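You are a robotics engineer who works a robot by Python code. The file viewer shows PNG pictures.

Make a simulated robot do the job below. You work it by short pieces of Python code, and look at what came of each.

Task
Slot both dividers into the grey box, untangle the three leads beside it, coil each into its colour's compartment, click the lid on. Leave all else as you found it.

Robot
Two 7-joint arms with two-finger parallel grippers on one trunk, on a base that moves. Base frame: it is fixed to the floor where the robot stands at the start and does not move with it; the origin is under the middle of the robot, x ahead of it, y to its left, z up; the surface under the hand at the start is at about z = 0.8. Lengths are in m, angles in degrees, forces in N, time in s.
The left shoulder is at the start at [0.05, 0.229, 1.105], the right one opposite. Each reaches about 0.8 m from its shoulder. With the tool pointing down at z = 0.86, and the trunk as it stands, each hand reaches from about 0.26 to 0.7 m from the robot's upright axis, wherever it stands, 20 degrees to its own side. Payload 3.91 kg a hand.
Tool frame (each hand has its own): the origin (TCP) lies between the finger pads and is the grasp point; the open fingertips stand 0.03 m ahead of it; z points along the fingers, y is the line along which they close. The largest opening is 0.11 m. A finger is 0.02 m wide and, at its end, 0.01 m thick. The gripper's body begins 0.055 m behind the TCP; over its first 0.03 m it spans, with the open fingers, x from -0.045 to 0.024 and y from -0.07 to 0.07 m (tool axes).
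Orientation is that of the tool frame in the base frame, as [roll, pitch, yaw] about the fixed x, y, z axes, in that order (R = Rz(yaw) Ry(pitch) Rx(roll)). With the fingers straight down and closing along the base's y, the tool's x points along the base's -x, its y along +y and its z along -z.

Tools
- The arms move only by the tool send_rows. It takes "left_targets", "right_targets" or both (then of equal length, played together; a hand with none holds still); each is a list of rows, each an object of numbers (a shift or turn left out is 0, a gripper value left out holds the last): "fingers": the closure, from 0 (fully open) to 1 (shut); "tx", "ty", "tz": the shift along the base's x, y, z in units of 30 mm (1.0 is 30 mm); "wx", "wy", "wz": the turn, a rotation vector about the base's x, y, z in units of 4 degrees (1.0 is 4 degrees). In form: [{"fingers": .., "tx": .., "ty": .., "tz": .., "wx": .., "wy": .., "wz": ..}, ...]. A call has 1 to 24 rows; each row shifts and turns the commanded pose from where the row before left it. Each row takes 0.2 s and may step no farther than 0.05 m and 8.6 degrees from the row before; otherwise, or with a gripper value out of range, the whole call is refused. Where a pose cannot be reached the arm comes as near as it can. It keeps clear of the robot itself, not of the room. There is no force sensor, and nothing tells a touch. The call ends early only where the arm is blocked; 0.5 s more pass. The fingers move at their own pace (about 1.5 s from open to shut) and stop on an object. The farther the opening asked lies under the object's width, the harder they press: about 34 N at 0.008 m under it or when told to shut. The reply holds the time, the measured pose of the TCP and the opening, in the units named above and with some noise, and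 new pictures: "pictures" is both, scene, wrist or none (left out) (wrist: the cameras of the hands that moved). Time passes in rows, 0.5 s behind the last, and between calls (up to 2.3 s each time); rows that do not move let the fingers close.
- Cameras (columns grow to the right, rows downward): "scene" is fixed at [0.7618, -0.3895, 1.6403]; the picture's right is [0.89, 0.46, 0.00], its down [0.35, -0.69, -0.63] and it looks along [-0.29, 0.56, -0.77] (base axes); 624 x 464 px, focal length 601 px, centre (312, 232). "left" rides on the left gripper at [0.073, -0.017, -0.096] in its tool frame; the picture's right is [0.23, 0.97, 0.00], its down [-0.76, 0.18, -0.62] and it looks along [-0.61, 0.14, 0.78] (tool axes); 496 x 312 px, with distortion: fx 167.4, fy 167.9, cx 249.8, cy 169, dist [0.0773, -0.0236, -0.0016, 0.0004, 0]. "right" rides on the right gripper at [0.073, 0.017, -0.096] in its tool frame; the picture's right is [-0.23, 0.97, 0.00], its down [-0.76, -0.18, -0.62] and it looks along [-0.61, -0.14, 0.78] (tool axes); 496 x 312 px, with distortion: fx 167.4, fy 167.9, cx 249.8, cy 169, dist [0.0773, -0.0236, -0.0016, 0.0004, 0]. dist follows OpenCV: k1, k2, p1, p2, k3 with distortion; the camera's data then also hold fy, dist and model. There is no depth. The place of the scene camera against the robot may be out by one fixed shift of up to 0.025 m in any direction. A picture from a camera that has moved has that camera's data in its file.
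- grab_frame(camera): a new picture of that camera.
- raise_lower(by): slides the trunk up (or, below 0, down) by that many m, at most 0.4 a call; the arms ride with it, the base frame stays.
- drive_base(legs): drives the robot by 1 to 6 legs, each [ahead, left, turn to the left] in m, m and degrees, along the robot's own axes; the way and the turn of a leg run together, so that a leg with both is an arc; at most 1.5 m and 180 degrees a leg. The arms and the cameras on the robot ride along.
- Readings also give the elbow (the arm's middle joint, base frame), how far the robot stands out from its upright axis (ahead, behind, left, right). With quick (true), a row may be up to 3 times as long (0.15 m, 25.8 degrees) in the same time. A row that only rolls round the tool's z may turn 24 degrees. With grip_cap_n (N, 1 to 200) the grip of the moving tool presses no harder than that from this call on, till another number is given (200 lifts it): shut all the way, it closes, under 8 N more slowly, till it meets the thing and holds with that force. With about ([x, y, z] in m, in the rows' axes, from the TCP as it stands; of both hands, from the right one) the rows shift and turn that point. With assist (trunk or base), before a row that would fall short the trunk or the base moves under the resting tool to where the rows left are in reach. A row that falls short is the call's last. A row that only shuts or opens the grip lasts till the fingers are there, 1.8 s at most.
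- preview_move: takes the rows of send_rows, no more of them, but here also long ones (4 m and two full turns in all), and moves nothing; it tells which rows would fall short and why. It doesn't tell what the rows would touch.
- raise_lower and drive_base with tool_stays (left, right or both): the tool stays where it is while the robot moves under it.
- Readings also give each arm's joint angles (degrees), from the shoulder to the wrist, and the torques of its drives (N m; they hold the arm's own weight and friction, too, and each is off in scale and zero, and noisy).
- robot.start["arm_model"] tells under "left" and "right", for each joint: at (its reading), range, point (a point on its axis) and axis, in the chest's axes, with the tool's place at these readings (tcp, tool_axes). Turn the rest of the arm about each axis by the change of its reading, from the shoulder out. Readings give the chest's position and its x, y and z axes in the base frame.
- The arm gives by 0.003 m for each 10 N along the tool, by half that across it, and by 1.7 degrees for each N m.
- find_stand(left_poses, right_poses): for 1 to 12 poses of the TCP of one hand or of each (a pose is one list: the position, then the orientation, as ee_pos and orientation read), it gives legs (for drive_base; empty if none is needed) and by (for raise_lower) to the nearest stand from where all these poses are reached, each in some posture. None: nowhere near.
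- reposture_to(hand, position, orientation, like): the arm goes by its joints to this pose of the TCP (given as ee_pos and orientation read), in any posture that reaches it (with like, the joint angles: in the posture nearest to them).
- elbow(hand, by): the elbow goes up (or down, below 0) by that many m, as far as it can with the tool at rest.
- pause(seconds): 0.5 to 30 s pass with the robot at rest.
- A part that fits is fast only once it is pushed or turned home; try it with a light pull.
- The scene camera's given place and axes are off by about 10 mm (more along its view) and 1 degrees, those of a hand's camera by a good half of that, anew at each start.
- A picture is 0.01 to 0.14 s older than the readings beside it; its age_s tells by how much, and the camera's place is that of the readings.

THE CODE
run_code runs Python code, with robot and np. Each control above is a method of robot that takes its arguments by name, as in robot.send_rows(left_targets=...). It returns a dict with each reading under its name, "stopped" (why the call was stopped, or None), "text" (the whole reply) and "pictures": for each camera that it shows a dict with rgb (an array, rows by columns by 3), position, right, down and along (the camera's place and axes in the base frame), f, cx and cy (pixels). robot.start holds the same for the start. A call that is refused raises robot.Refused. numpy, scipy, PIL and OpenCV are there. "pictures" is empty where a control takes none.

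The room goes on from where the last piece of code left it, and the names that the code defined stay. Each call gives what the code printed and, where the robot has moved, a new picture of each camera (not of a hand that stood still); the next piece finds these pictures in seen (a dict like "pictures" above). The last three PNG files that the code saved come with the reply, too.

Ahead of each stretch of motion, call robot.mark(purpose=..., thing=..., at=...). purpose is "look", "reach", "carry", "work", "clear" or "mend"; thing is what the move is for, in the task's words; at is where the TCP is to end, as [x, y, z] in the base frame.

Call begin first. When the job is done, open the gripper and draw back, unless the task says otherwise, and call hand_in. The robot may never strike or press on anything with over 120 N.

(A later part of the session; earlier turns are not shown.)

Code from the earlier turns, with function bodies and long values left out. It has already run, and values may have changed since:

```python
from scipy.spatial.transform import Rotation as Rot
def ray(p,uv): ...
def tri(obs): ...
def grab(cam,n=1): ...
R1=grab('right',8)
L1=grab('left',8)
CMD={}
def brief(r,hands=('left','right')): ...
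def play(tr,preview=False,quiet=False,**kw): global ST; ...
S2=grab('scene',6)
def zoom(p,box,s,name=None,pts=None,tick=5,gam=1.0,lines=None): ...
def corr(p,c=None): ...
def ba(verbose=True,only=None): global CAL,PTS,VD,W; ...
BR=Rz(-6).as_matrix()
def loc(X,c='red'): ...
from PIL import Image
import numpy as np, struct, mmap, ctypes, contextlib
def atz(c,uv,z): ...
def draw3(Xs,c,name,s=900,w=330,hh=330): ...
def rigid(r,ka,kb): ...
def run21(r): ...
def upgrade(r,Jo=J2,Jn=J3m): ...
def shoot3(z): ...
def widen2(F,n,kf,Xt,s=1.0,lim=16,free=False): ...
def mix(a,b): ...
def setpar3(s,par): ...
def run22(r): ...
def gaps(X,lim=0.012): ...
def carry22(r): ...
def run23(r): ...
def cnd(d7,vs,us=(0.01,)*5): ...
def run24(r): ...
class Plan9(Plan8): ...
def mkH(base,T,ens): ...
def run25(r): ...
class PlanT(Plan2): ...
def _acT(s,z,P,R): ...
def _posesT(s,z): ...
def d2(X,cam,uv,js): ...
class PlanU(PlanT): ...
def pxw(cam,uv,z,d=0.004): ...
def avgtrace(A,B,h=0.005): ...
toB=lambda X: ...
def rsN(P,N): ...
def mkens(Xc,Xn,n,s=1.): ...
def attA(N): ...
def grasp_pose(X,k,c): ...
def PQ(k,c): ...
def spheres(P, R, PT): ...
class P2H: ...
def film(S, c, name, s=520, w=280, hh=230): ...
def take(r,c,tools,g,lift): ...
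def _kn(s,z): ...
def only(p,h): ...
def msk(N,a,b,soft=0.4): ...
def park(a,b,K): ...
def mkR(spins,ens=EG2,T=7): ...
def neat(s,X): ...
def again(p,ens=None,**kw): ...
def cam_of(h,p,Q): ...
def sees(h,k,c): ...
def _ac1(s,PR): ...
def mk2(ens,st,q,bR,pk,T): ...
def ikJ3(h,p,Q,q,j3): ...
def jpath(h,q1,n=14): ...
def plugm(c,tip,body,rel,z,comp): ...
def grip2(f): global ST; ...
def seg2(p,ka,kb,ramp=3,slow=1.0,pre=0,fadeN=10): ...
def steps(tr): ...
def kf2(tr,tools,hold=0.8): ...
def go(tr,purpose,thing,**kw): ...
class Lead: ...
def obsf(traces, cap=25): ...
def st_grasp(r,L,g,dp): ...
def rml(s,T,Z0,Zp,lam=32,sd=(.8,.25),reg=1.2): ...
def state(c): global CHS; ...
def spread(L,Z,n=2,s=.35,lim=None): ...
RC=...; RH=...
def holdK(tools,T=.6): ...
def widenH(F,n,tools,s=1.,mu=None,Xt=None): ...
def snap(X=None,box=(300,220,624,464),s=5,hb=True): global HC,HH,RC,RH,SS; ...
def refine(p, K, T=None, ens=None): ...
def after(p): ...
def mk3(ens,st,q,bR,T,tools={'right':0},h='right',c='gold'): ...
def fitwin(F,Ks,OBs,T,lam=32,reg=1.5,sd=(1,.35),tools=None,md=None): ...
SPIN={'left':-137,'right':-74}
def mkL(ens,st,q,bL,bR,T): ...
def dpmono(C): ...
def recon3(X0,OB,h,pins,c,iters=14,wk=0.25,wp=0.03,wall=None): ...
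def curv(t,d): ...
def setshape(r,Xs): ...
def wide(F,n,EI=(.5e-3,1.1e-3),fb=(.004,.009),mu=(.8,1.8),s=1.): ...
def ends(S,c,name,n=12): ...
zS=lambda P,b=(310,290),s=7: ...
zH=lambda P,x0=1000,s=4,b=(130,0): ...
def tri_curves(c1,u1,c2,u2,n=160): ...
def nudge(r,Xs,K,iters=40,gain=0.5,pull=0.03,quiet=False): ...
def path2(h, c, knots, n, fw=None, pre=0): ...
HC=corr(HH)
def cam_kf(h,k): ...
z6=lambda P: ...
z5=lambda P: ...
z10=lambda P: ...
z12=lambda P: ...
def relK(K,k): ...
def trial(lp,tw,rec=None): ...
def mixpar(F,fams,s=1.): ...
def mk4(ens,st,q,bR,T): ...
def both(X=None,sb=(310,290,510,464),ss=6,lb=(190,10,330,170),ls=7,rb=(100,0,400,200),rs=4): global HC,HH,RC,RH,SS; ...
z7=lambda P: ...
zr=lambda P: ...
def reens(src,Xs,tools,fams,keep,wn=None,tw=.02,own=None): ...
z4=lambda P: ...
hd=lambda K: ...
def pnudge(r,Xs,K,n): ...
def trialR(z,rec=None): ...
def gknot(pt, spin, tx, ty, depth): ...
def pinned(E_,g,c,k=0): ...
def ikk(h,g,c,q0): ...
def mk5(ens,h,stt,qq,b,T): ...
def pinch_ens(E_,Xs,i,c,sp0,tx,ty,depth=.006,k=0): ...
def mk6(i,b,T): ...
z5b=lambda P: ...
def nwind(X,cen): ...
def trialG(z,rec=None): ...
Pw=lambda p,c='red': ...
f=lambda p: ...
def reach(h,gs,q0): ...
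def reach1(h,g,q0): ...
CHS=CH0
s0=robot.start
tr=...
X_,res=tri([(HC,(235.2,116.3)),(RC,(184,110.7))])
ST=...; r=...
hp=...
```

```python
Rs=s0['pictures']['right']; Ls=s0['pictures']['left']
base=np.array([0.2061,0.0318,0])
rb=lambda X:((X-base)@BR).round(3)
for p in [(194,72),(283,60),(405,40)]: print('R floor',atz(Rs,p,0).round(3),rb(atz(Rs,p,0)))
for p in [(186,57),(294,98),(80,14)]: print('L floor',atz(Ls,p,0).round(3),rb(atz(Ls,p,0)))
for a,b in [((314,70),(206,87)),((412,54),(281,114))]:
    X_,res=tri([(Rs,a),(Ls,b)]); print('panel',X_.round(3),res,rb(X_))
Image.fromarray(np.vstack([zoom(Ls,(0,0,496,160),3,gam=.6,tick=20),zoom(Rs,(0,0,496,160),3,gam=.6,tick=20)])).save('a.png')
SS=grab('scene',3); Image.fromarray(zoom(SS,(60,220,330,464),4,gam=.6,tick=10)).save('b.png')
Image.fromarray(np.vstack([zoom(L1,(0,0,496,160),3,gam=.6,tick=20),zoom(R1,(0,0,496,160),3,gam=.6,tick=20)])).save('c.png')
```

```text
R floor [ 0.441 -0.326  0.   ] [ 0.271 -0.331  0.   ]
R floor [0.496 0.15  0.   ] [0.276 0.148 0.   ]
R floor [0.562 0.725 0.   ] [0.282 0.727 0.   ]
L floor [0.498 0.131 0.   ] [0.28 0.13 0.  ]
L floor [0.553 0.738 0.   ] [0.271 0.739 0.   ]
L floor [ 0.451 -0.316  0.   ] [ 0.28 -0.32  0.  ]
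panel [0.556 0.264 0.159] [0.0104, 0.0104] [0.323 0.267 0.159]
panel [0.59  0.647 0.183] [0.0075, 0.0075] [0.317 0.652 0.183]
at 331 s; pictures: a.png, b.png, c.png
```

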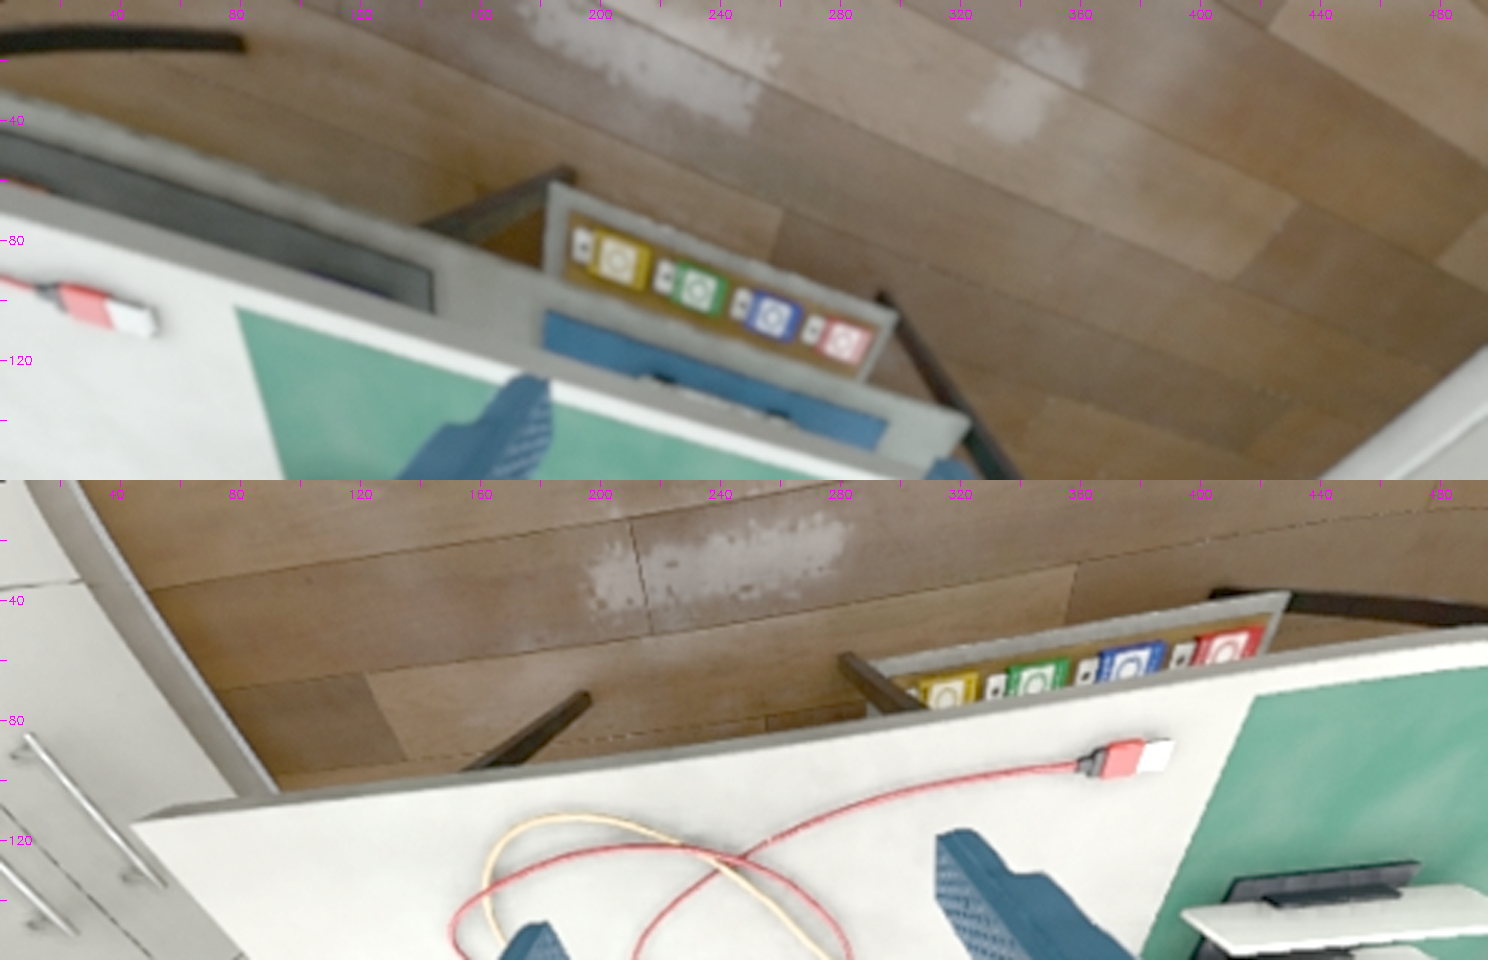

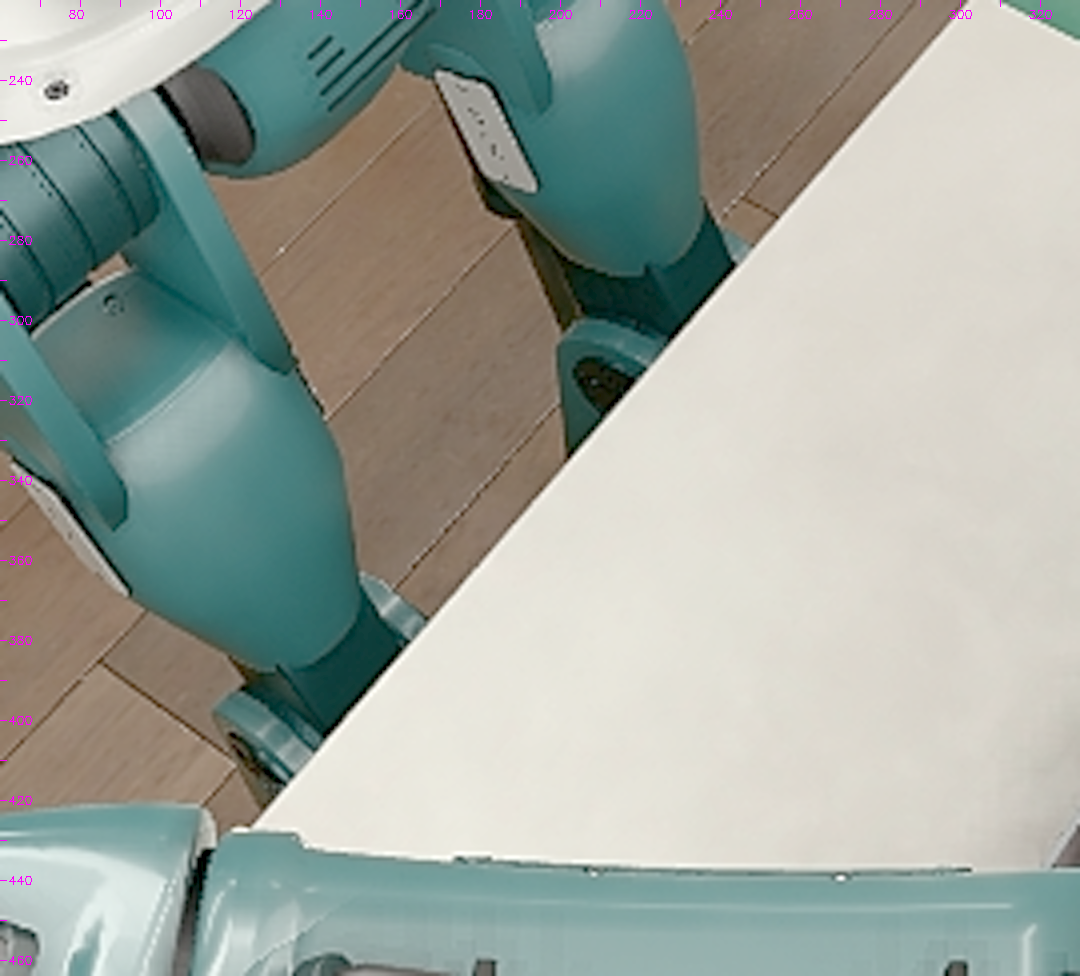

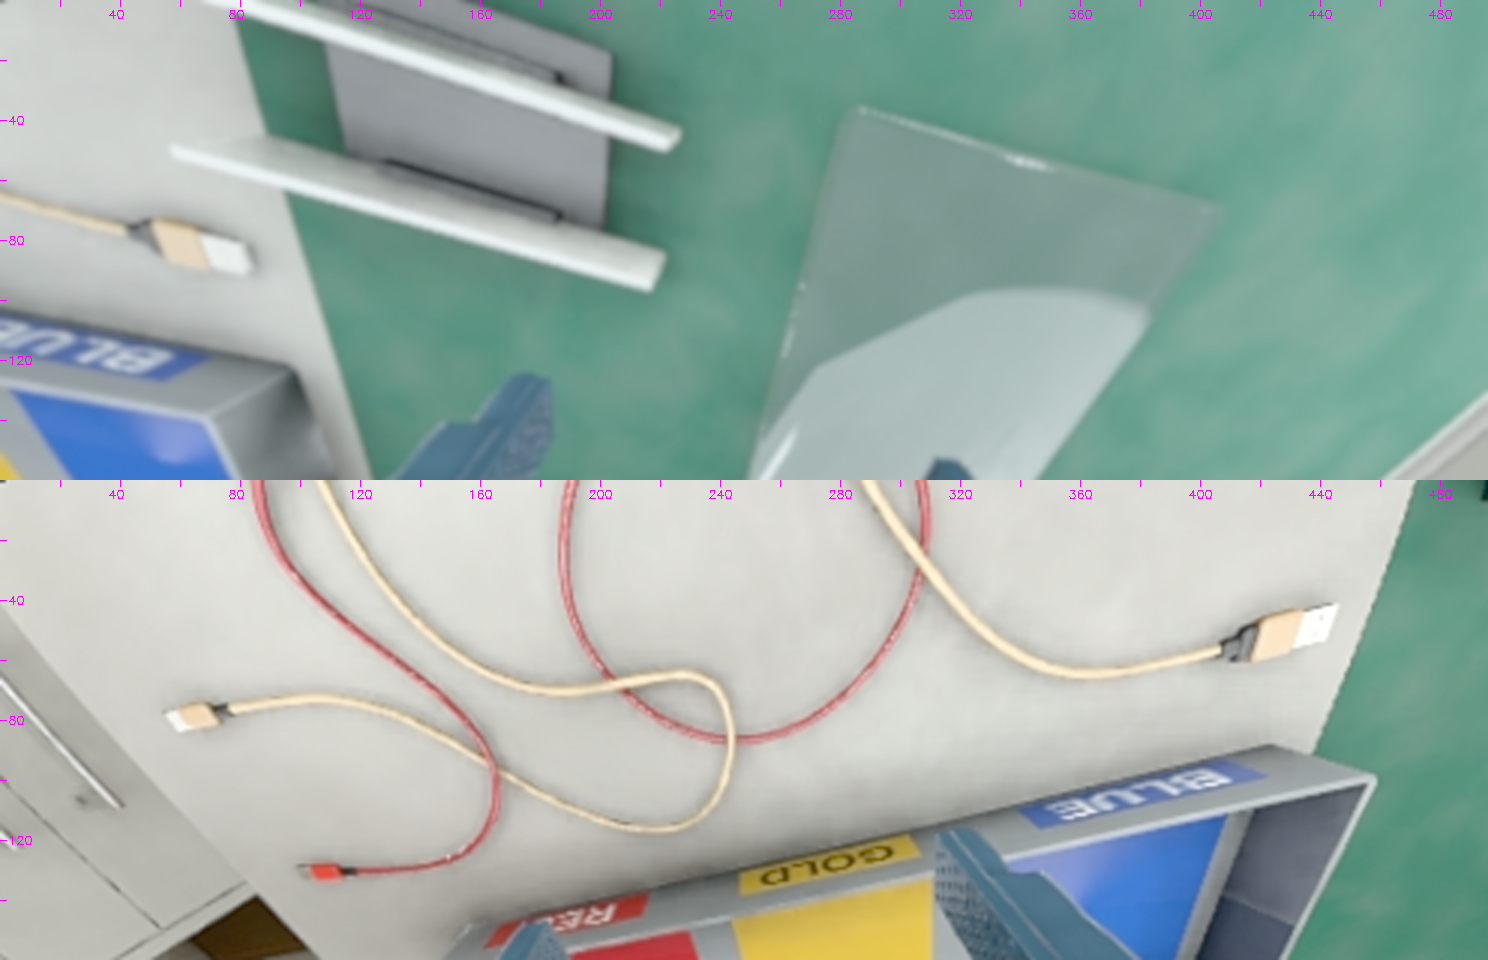

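```python
Image.fromarray(np.hstack([zoom(s0['pictures']['scene'],(0,130,280,464),3,gam=.7,tick=10),zoom(S2,(0,130,280,464),3,gam=.7,tick=10)])).save('a.png')
def hitv(uv,b,Rm,v):
    d=ray(W['S'],uv)[0]; o=W['S']['position']; ol=(o-b)@Rm; dl=d@Rm; t=(v-ol[1])/dl[1]; return (ol+t*dl).round(3)
for v in (.08,.12,.16): print(v,'start L knee',hitv((190,305),np.zeros(3),np.eye(3),v),'R',hitv((115,395),np.zeros(3),np.eye(3),-v-.08),' now L',hitv((212,315),base,BR,v),'R',hitv((120,405),base,BR,-v-.08))
```

```text
0.08 start L knee [0.242 0.08  0.572] R [ 0.263 -0.16   0.638]  now L [0.056 0.08  0.516] R [-0.    -0.16   0.449]
0.12 start L knee [0.197 0.12  0.483] R [ 0.35  -0.2    0.806]  now L [0.006 0.12  0.417] R [ 0.117 -0.2    0.678]
0.16 start L knee [0.153 0.16  0.395] R [ 0.436 -0.24   0.974]  now L [-0.043  0.16   0.318] R [ 0.235 -0.24   0.907]
at 331 s; pictures: a.png
```

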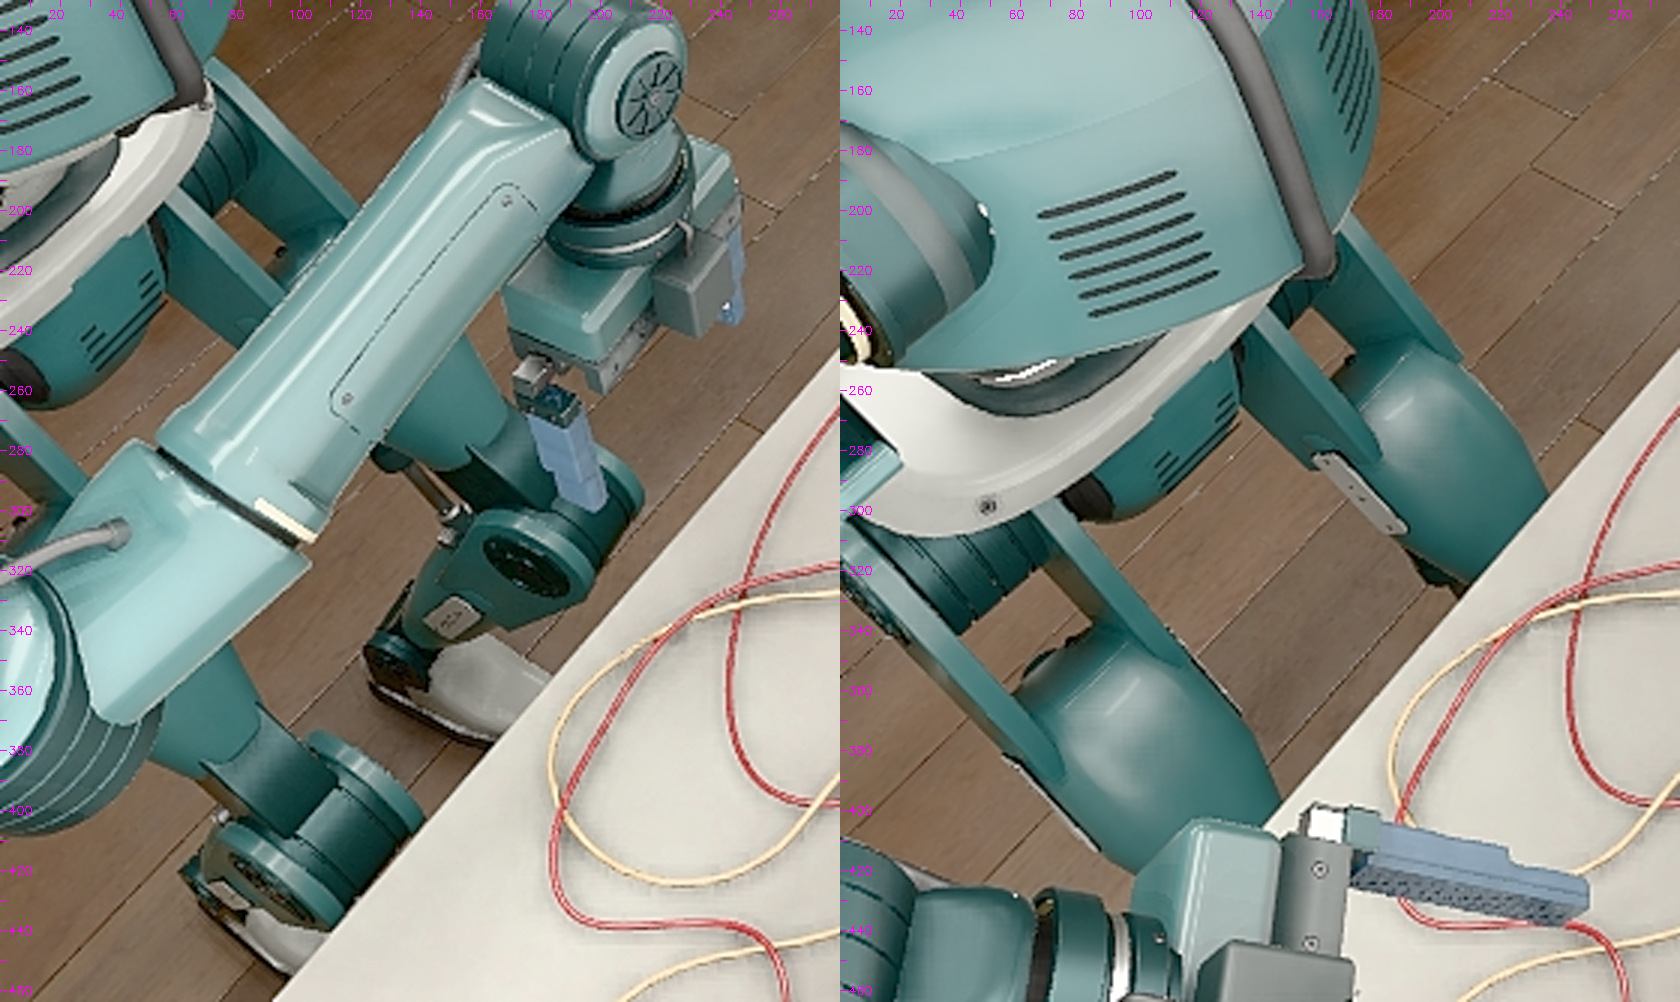

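```python
for h in ('left','right'):
    P_=np.array(ST[h+'_ee_pos']); CMD[h]=[P_,Rot.from_euler('xyz',ST[h+'_orientation'],degrees=True),CMD[h][2]]
st,q=state('blue'); CH1=CHS; print(st)
gR=[[.141,-.338,.829,-84,10,0],[0.03,-.25,1.0,-82,0,0],[0.0,-.25,1.15,-82,0,-15],[-.05,-.08,1.05,-60,0,0],[0.03,-.06,1.0,20,0,0],[0.05,.03,.93,100,0,0],[0.05,.03,.93,100,10,10],[0.0,.05,.88,170,0,0],[0.0,.05,.88,170,10,10],[-.04,.02,.85,205,0,0]]
gL=[[0,.22,1.06,-45,0,-30],[0,.22,1.0,20,0,-10],[.147,.113,.829,102,10,0],[0.03,.15,1.0,100,0,0],[0,.25,1.15,90,0,15],[0.03,.06,1.0,-20,0,0],[0.05,-.03,.93,-100,0,0],[0.0,-.05,.88,-170,0,0],[-.04,-.02,.85,-205,0,0]]
for dz,yaw in ((-.14,0),(-.14,12)):
    Rz=Rot.from_euler('z',yaw,degrees=True).as_matrix()
    CHS=(CH1[0]+[0,0,dz],Rz@CH1[1]); print('dz',dz,yaw)
    reach('right',gR,q['right']); reach('left',gL,q['left'])
CHS=CH1
```

```text
{'left': array([  0.009,   0.123,   1.058, -90.01 ,  -0.109, -45.027]), 'right': array([  0.06 ,  -0.336,   0.94 , -86.31 ,   8.005,   0.044])}
dz -0.14 0
right [  0.141  -0.338   0.829 -84.     10.      0.   ] E 0.0000 cl -0.056 [ 76.  14. -82.  31.  76. -71.  96.]
right [  0.03  -0.25   1.   -82.     0.     0.  ] E 0.0000 cl 0.007 [ 97.  23. -92.  71.  96. -93. 123.]
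right [  0.    -0.25   1.15 -82.     0.   -15.  ] E 0.0001 cl 0.042 [ 125.   13. -114.   65.  116. -103.  120.]
right [ -0.05  -0.08   1.05 -60.     0.     0.  ] E 0.0000 cl 0.077 [ 111.    3. -101.   72.  113.  -87.  121.]
right [ 0.03 -0.06  1.   20.    0.    0.  ] E 0.0003 cl 0.014 [ 97. -11. -94.  39.  99. -92.  24.]
right [  0.05   0.03   0.93 100.     0.     0.  ] E 0.0914 cl 0.004 [ 88. -16. -90.  26.  88. -84. -57.]
right [  0.05   0.03   0.93 100.    10.    10.  ] E 0.0528 cl 0.019 [ 87. -16. -90.  30.  86. -74. -55.]
right [  0.     0.05   0.88 170.     0.     0.  ] E 0.0814 cl -0.002 [  81.  -16.  -90.   35.   83.  -82. -119.]
right [  0.     0.05   0.88 170.    10.    10.  ] E 0.0195 cl -0.001 [  80.  -16.  -90.   44.   77.  -72. -113.]
right [ -0.04   0.02   0.85 205.     0.     0.  ] E 0.0144 cl 0.002 [  77.  -14.  -90.   52.   78.  -83. -145.]
left [  0.     0.22   1.06 -45.     0.   -30.  ] E 0.0000 cl 0.031 [ 98.  57. -86.  68. 119. -94. -24.]
left [  0.     0.22   1.    20.     0.   -10.  ] E 0.0000 cl 0.040 [100.  55. -97.  77. 105. -89.  48.]
left [  0.147   0.113   0.829 102.     10.      0.   ] E 0.0000 cl -0.057 [ 79.  13. -95.  25.  90. -68. 121.]
left [  0.03   0.15   1.   100.     0.     0.  ] E 0.0000 cl 0.011 [101.  41. -99.  74.  99. -90. 138.]
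left [ 0.    0.25  1.15 90.    0.   15.  ] E 0.0001 cl 0.046 [ 131.   40. -126.   70.  106. -100.  115.]
left [  0.03   0.06   1.   -20.     0.     0.  ] E 0.0000 cl 0.023 [ 104.   30. -104.   74.  103.  -87.   28.]
left [   0.05   -0.03    0.93 -100.      0.      0.  ] E 0.0000 cl 0.005 [ 92.  15. -99.  61.  96. -84. -49.]
left [   0.     -0.05    0.88 -170.      0.      0.  ] E 0.0000 cl -0.003 [  87.   19.  -98.   75.   89.  -80. -107.]
left [  -0.04   -0.02    0.85 -205.      0.      0.  ] E 0.0000 cl 0.006 [  84.   27.  -99.   88.   85.  -78. -137.]
dz -0.14 12
right [  0.141  -0.338   0.829 -84.     10.      0.   ] E 0.0000 cl -0.056 [ 73.  40. -82.  58.  75. -72. 109.]
right [  0.03  -0.25   1.   -82.     0.     0.  ] E 0.0000 cl 0.007 [ 98.  44. -93.  86.  95. -93. 131.]
right [  0.    -0.25   1.15 -82.     0.   -15.  ] E 0.0001 cl 0.042 [ 131.   31. -118.   80.  115. -104.  128.]
right [ -0.05  -0.08   1.05 -60.     0.     0.  ] E 0.0000 cl 0.077 [ 114.   20. -105.   87.  113.  -85.  129.]
right [ 0.03 -0.06  1.   20.    0.    0.  ] E 0.0000 cl 0.014 [ 101.   12. -100.   63.  103.  -88.   36.]
right [  0.05   0.03   0.93 100.     0.     0.  ] E 0.0011 cl 0.006 [ 88. -13. -92.  25.  90. -88. -56.]
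right [  0.05   0.03   0.93 100.    10.    10.  ] E 0.0000 cl 0.037 [ 87.   2. -90.  55.  83. -75. -41.]
right [  0.     0.05   0.88 170.     0.     0.  ] E 0.0002 cl -0.002 [  83.   -9.  -92.   42.   86.  -84. -113.]
right [  0.     0.05   0.88 170.    10.    10.  ] E 0.0000 cl -0.001 [  82.    2.  -92.   64.   76.  -72. -100.]
right [ -0.04   0.02   0.85 205.     0.     0.  ] E 0.0000 cl 0.002 [  81.    1.  -96.   64.   84.  -81. -136.]
left [  0.     0.22   1.06 -45.     0.   -30.  ] E 0.0001 cl 0.031 [ 98.  33. -88.  49. 121. -96. -31.]
left [  0.     0.22   1.    20.     0.   -10.  ] E 0.0000 cl 0.040 [ 99.  33. -98.  60. 108. -88.  41.]
left [  0.147   0.113   0.829 102.     10.      0.   ] E 0.0665 cl -0.057 [ 78. -11. -95.   9.  92. -64. 109.]
left [  0.03   0.15   1.   100.     0.     0.  ] E 0.0000 cl 0.011 [ 98.  19. -97.  55.  99. -91. 130.]
left [ 0.    0.25  1.15 90.    0.   15.  ] E 0.0001 cl 0.046 [ 119.   21. -111.   51.  102. -103.  108.]
left [  0.03   0.06   1.   -20.     0.     0.  ] E 0.0000 cl 0.023 [100.   9. -99.  54. 102. -89.  18.]
left [   0.05   -0.03    0.93 -100.      0.      0.  ] E 0.0002 cl 0.005 [ 89.  -8. -94.  35.  93. -87. -62.]
left [   0.     -0.05    0.88 -170.      0.      0.  ] E 0.0000 cl -0.003 [  85.   -1.  -95.   57.   88.  -83. -118.]
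left [  -0.04   -0.02    0.85 -205.      0.      0.  ] E 0.0001 cl 0.006 [  83.    9.  -98.   73.   86.  -79. -146.]
at 331 s; pictures: none, as the robot has not moved
```

```python
robot.mark(purpose='reach',thing='blue lead',at=CMD['right'][0].round(3).tolist())
r=robot.raise_lower(by=-0.14,tool_stays='right'); ST=r; print(r['stopped'],r['chest position'],r['robot x, y, heading'])
def sync():
    for h in ('left','right'):
        CMD[h]=[np.array(ST[h+'_ee_pos']),Rot.from_euler('xyz',ST[h+'_orientation'],degrees=True),CMD[h][2]]
sync(); brief(r); st,q=state('blue'); print(st)
if not r['stopped']:
    tr=path2('left','blue',[[0.03,.125,.925,-40,2,-28],[0.07,.122,.92,20,6,-12],[0.115,.117,.90,75,9,-2],[.142,.113,.878,102,10,0]],20,fw=[.026,.026,.026,.026])
    tr.update(path2('right','blue',[[0.10,-.338,.92,-85,9,0],[.137,-.339,.878,-84,10,0]],20))
    print(steps(tr)); play(tr,True)
```

```text
None [0.2047, 0.0333, 1.1412] [0.2061, 0.0318, -6.0]
t 333.8 stopped None
left [0.7626, 0.2231, 0.9186] [-173.9, 44.7, 92.5] open 0.0246 err mm [0. 0. 0.] deg [0. 0. 0.]
   J [73.2, 52.1, -79.3, 72.1, 125.6, -72.4, -74.1] T [13.33, 1.68, 6.33, 0.43, 0.61, 0.14, -0.02] elb [0.5012, 0.4672, 1.0876]
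right [0.7658, -0.2398, 0.9404] [172.1, 1.3, 93.6] open 0.03 err mm [0. 0. 0.] deg [0. 0. 0.]
   J [83.6, 34.3, -81.8, 74.2, 78.6, -86.8, 119.6] T [13.49, -0.81, 8.51, -0.74, -0.31, 0.43, 0.16] elb [0.4821, -0.3859, 1.114]
{'left': array([  0.008,   0.124,   0.919, -90.01 ,  -0.109, -45.027]), 'right': array([  0.06 ,  -0.336,   0.94 , -86.31 ,   8.005,   0.044])}
{'left': (np.float64(0.012), np.float64(14.8), 20), 'right': (np.float64(0.007), np.float64(0.2), 20)}
20 rows: every row is in reach
at 334 s; pictures: scene, left
```

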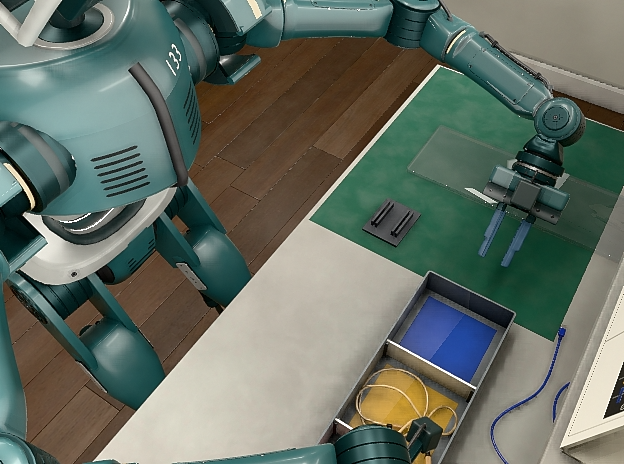

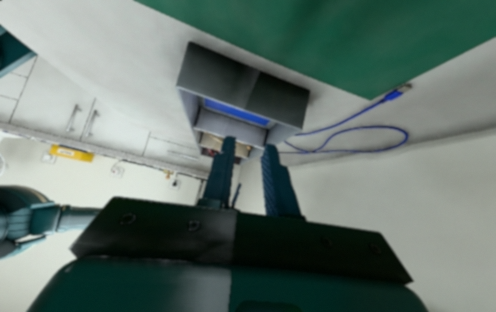

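```python
HHl=grab('left',4); HCl=corr(HHl)
tr=path2('left','blue',[[0.03,.125,.925,-40,2,-28],[0.07,.122,.92,20,6,-12],[0.115,.117,.90,75,9,-2],[.140,.113,.875,102,10,0]],23,fw=[.026,.026,.026,.026])
tr.update(path2('right','blue',[[0.10,-.338,.92,-85,9,0],[.135,-.339,.875,-84,10,0]],23))
go(tr,'reach','blue lead')
both(None,sb=(430,230,624,464),ss=4,lb=(160,20,340,170),ls=5,rb=(160,20,340,170),rs=5)
```

```text
23 rows: every row is in reach
{'left': (np.float64(0.01), np.float64(12.6), 23), 'right': (np.float64(0.006), np.float64(0.2), 23)}
t 339.4 stopped None
left [0.8943, 0.1979, 0.8762] [-170.2, -3.0, -78.3] open 0.0246 err mm [ 1.8 -0.7  1.2] deg [ 0.1 -0.3 -0. ]
   J [87.6, 18.6, -106.9, 38.1, 99.0, -67.9, 127.5] T [17.81, -0.04, 4.18, -1.8, -0.04, 0.05, -0.04] elb [0.5849, 0.3038, 1.1275]
right [0.8412, -0.25, 0.8772] [170.4, 2.0, 95.5] open 0.03 err mm [0.9 0.4 2.2] deg [ 0.1  0.2 -0.3]
   J [79.4, 18.7, -81.4, 41.1, 75.7, -76.7, 100.8] T [15.36, -0.93, 5.47, -0.42, -0.31, 0.44, 0.05] elb [0.5157, -0.3093, 1.0906]
at 339 s; pictures: scene, right, left, a.png, b.png, c.png
```

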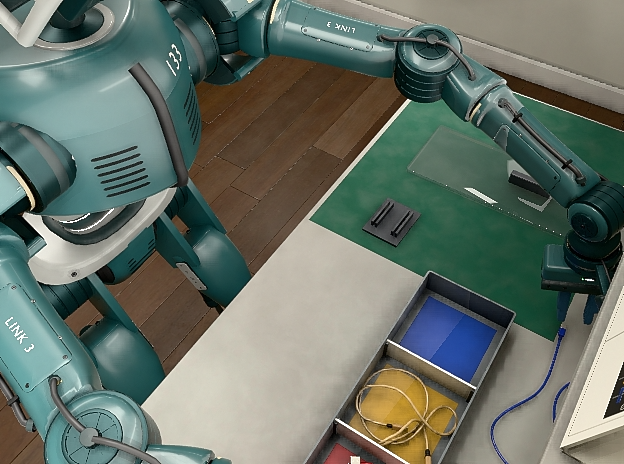

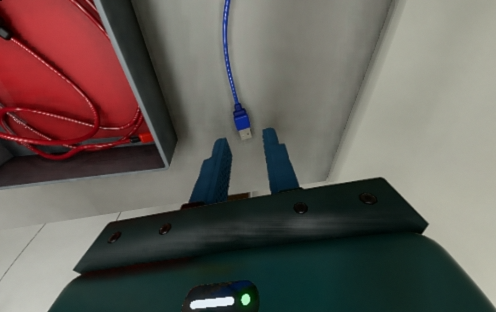

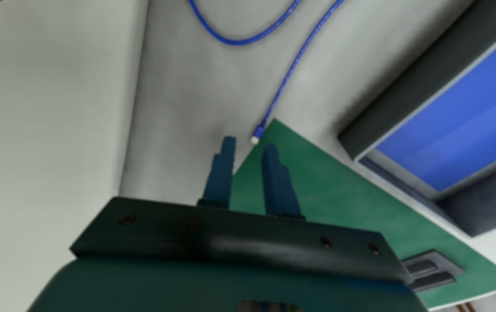

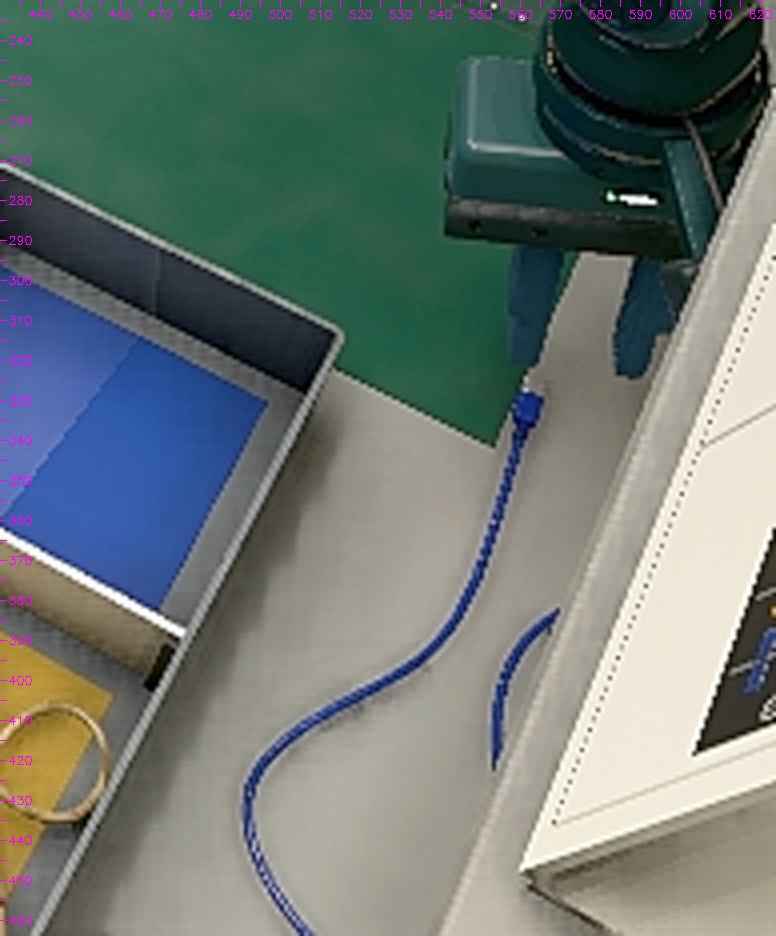

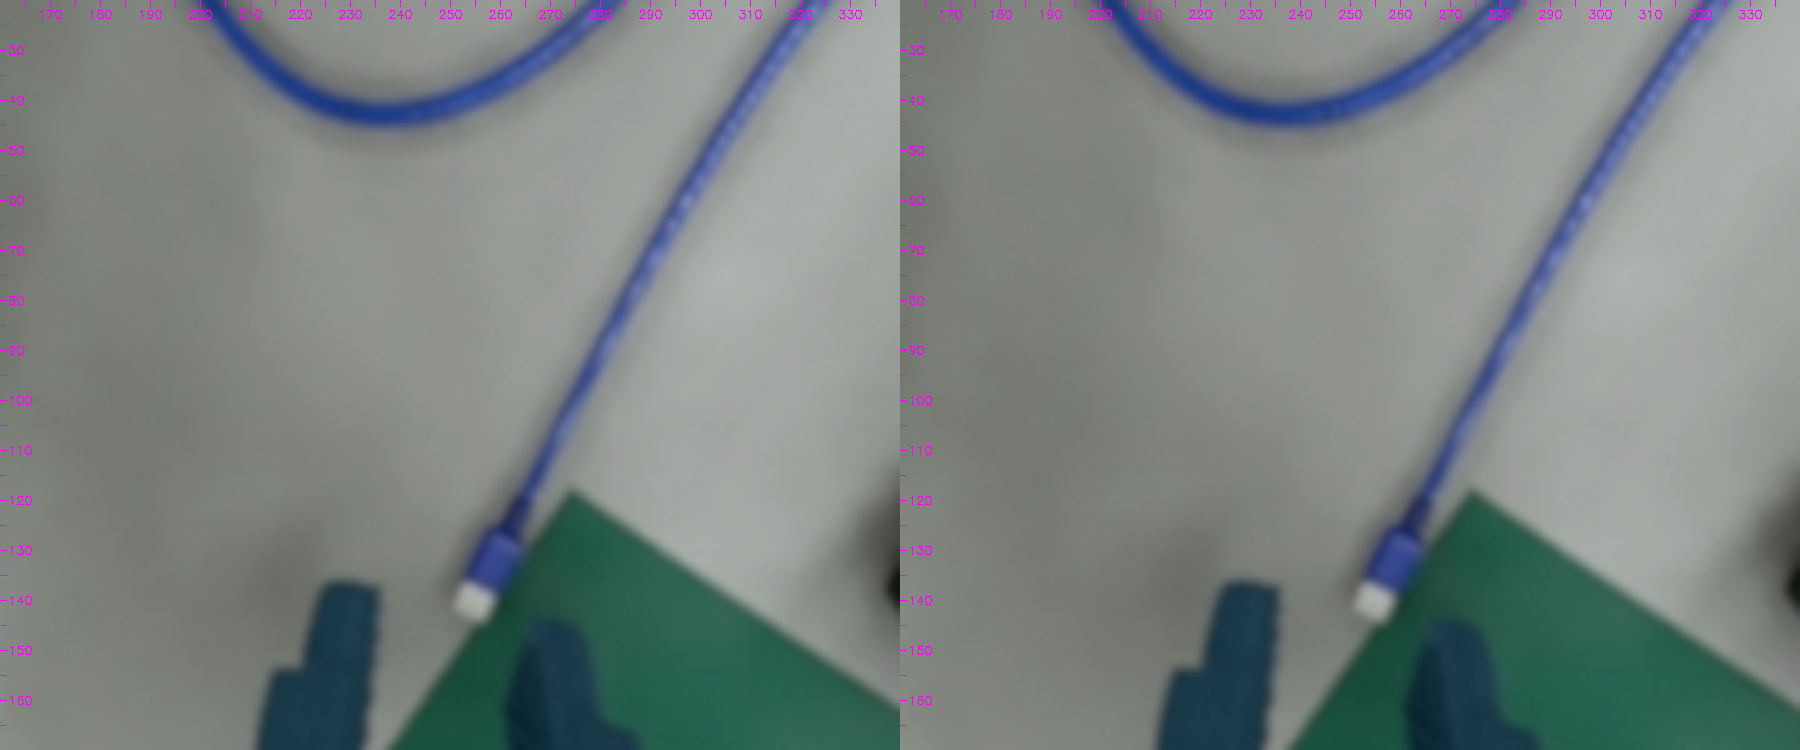

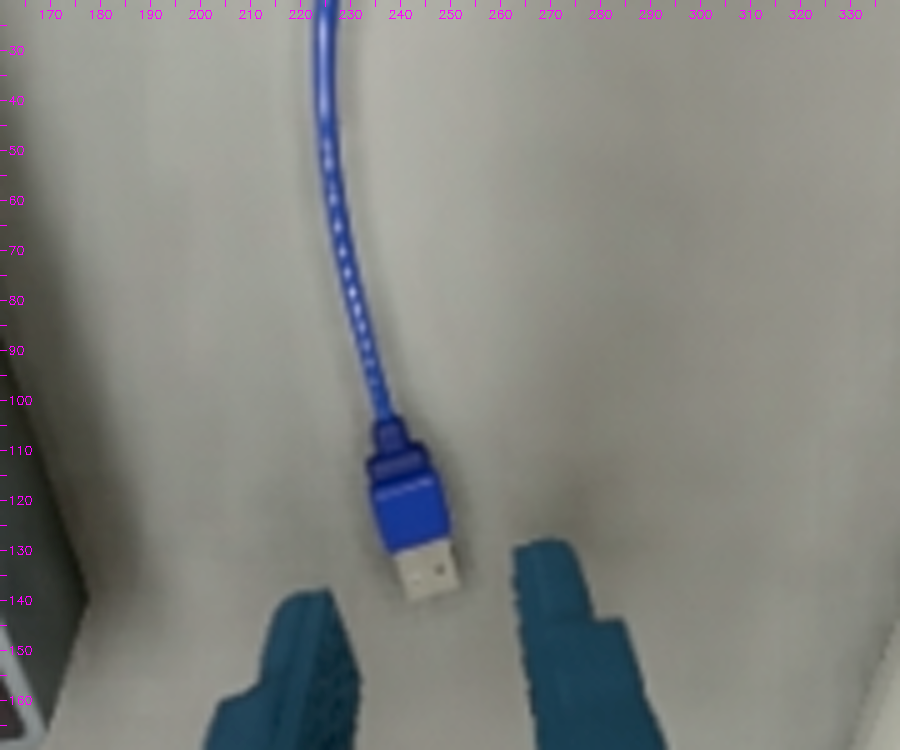

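```python
bL,hL=plugm(HC,(254,142.5),(258.7,132),(264,121),0.802,'blue')
bR_,hR=plugm(RC,(246,139),(242,122),(237.6,104.5),0.803,'blue')
print('scene',loc(atz(W['S'],(561.8,332),.802),'blue'), 'mat corner',tri([(HC,(274,118)),(W['S'],(553.5,341.5))]), tri([(HC,(274,118)),(HCl,(371,99))]))
print('plug tri',tri([(HC,(258.7,132)),(W['S'],(561.8,332))]))
st,q=state('blue'); print(CHS[0])
for tx in (0,2,4,6,8):
    a=reach1('right',np.r_[loc(bR_,'blue')[0,:2]-[.03*np.sin(np.radians(tx)),0],.829,hR,tx,0],q['right']); b=reach1('left',np.r_[loc(bL,'blue')[0,:2]-[.03*np.sin(np.radians(tx)),0],.829,hL,tx,0],q['left'])
    print(tx,'%.4f %.4f'%(a[0],b[0]),a[2].round(),b[2].round())
```

```text
tip [0.894 0.21  0.802] body [0.895 0.196 0.802] relief [0.896 0.183 0.802] len 0.027 head 92.9 loc [[0.143 0.111 0.802]]
tip [ 0.85  -0.272  0.803] body [ 0.849 -0.251  0.803] relief [ 0.847 -0.232  0.803] len 0.0395 head -85.5 loc [[ 0.143 -0.339  0.803]]
scene [[0.142 0.109 0.802]] mat corner (array([0.888, 0.177, 0.795]), [0.0002, 0.0002]) (array([0.887, 0.176, 0.798]), [0.0004, 0.0004])
plug tri (array([0.895, 0.198, 0.798]), [0.0001, 0.0001])
[0.205 0.033 1.141]
0 0.0169 0.0167 [ 78.   5. -80.  12.  78. -78.  87.] [ 79.   7. -95.  12.  93. -76. 105.]
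2 0.0108 0.0105 [ 78.   4. -79.  11.  78. -76.  87.] [ 79.   6. -95.  11.  93. -75. 104.]
4 0.0050 0.0047 [ 77.   5. -79.  12.  77. -75.  87.] [ 79.   7. -94.  13.  93. -73. 105.]
6 0.0005 0.0004 [ 77.   7. -80.  18.  77. -74.  90.] [ 79.   9. -95.  18.  92. -72. 108.]
8 0.0000 0.0000 [ 76.  12. -80.  27.  76. -73.  95.] [ 80.  14. -96.  28.  91. -69. 113.]
at 339 s; pictures: none, as the robot has not moved
```

```python
gL=np.array([0.143-.0037-.001,0.111,0.8283,93.5,7,0]); gR=np.array([0.143-.0037-.0005,-0.339,0.828,-85,7,0])
tr=path2('left','blue',[gL+[0,0,.02,2,1,0],gL],7,fw=[.022,.02]); tr.update(path2('right','blue',[gR+[-.001,0,.02,0,1,0],gR],7,fw=[.03,.028]))
if go(tr,'reach','blue lead'):
    both(None,sb=(430,230,624,464),ss=3,lb=(190,70,310,170),ls=6,rb=(190,70,310,170),rs=6)
```

```text
7 rows: left hand would fall short: row 2, 3 (row 2: joint 7 at its end (1 is at the shoulder); short by 0.006 m and 82.0 degrees; another posture of the arm reaches the last pose; with assist the robot looks for a place from which the rows are in reach)
{'left': (np.float64(0.011), np.float64(140.7), 7), 'right': (np.float64(0.011), np.float64(0.9), 7)}
at 339 s; pictures: scene
```

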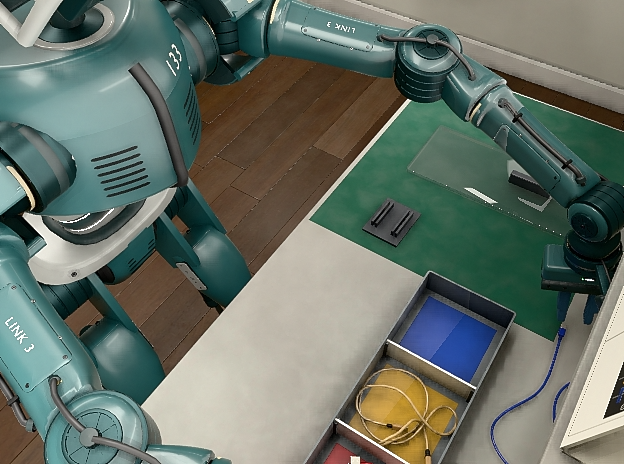

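```python
SPIN['left']=102.
tr=path2('left','blue',[gL+[0,0,.02,2,1,0],gL],7,fw=[.022,.02]); tr.update(path2('right','blue',[gR+[-.001,0,.02,0,1,0],gR],7,fw=[.03,.028]))
if go(tr,'reach','blue lead'):
    both(None,sb=(430,230,624,464),ss=3,lb=(190,70,310,170),ls=6,rb=(190,70,310,170),rs=6)
```

```text
7 rows: every row is in reach
{'left': (np.float64(0.011), np.float64(2.7), 7), 'right': (np.float64(0.011), np.float64(0.9), 7)}
t 341.2 stopped None
left [0.8912, 0.1964, 0.8325] [-173.3, -0.9, -86.8] open 0.0211 err mm [ 0.6 -0.4  4.2] deg [ 0.2  0.2 -0.2]
   J [81.0, 10.9, -104.2, 22.2, 99.9, -69.3, 110.7] T [15.72, 0.18, 2.02, -1.74, -0.22, 0.69, -0.06] elb [0.5809, 0.2646, 1.0882]
right [0.843, -0.2512, 0.8328] [172.9, 1.1, 95.0] open 0.0279 err mm [-1.1 -0.4  4.8] deg [ 0.3 -0.2  0.1]
   J [76.3, 10.4, -79.9, 23.8, 76.2, -73.8, 92.4] T [12.96, -0.9, 2.48, 0.22, -0.15, 0.02, 0.08] elb [0.5249, -0.267, 1.0729]
at 341 s; pictures: scene, right, left, a.png, b.png, c.png
```

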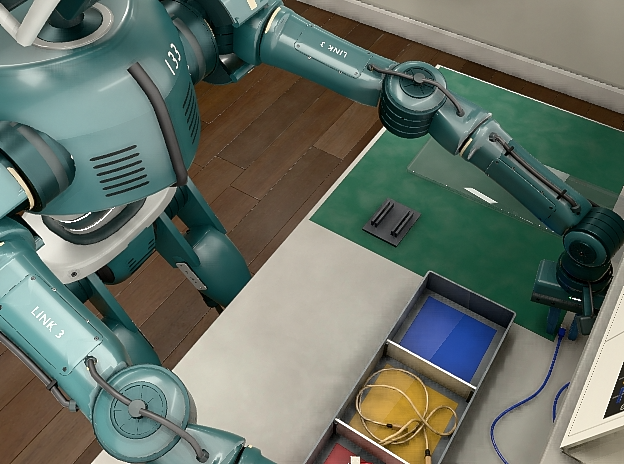

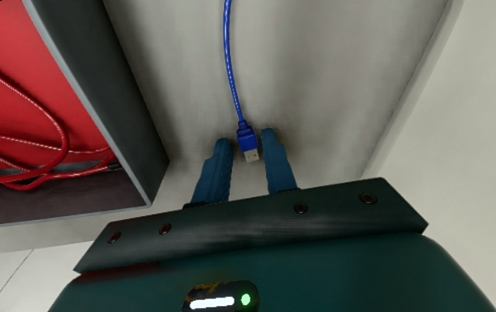

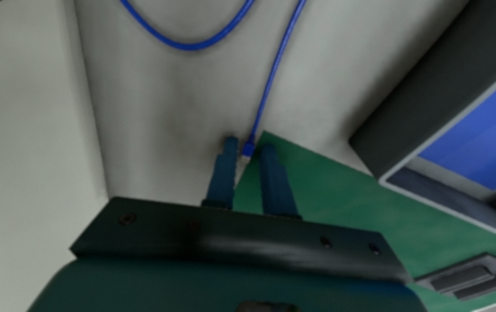

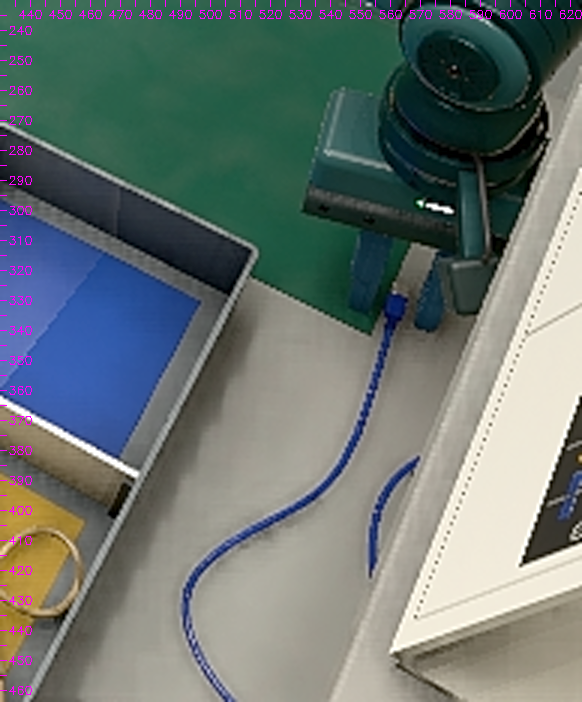

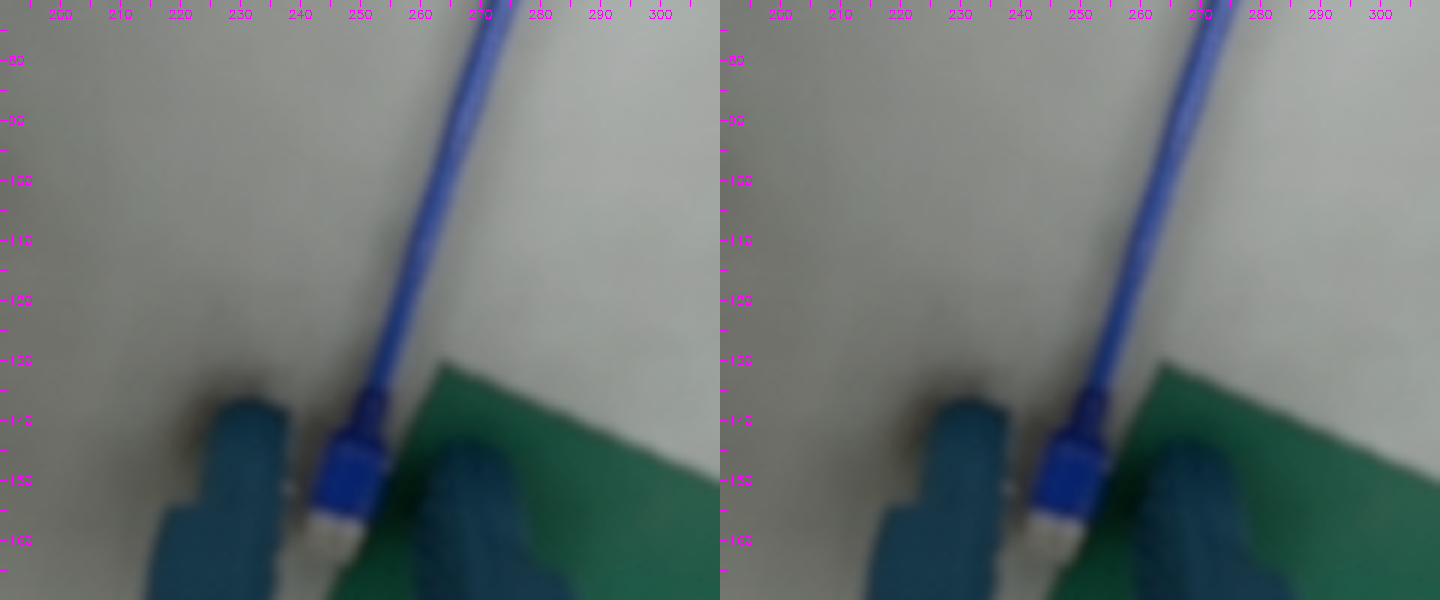

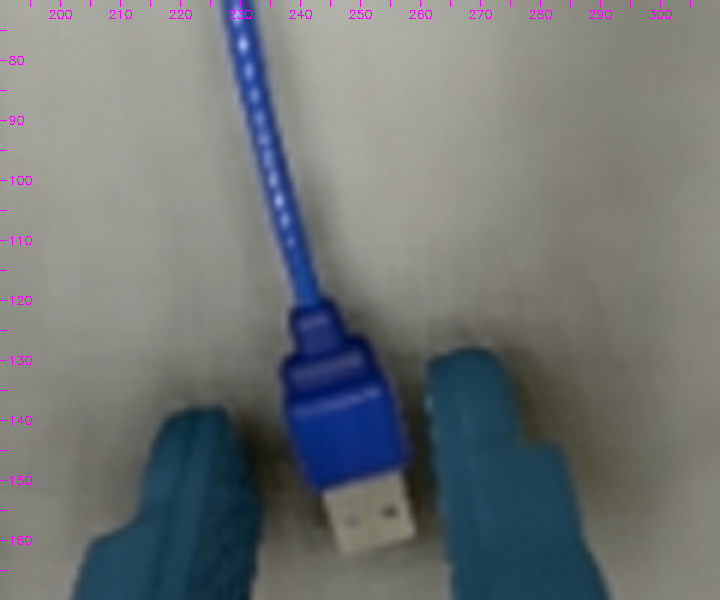

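```python
robot.mark(purpose='reach',thing='blue lead',at=CMD['left'][0].round(3).tolist())
grip2(1.0)
both(None,sb=(430,230,624,464),ss=3,lb=(190,70,310,170),ls=6,rb=(190,70,310,170),rs=6)
```

```text
t 342.3 stopped None
left [0.89, 0.1954, 0.8325] [-173.2, -1.5, -86.9] open 0.0084 err mm [-0.6 -1.4  4.2] deg [-0.4  0.1 -0.3]
   J [81.0, 11.3, -103.9, 22.7, 100.1, -69.0, 110.7] T [16.72, 0.56, 2.24, -1.16, -0.11, 0.54, 0.02] elb [0.5842, 0.2642, 1.0868]
right [0.8432, -0.2504, 0.8325] [173.2, 1.4, 95.2] open 0.0152 err mm [-0.9  0.4  4.5] deg [-0.1  0.1  0.3]
   J [76.3, 10.4, -80.0, 24.0, 76.0, -74.0, 92.6] T [13.83, -0.26, 3.1, -0.31, -0.47, 1.09, 0.13] elb [0.5259, -0.2676, 1.0703]
at 342 s; pictures: scene, right, left, a.png, b.png, c.png
```

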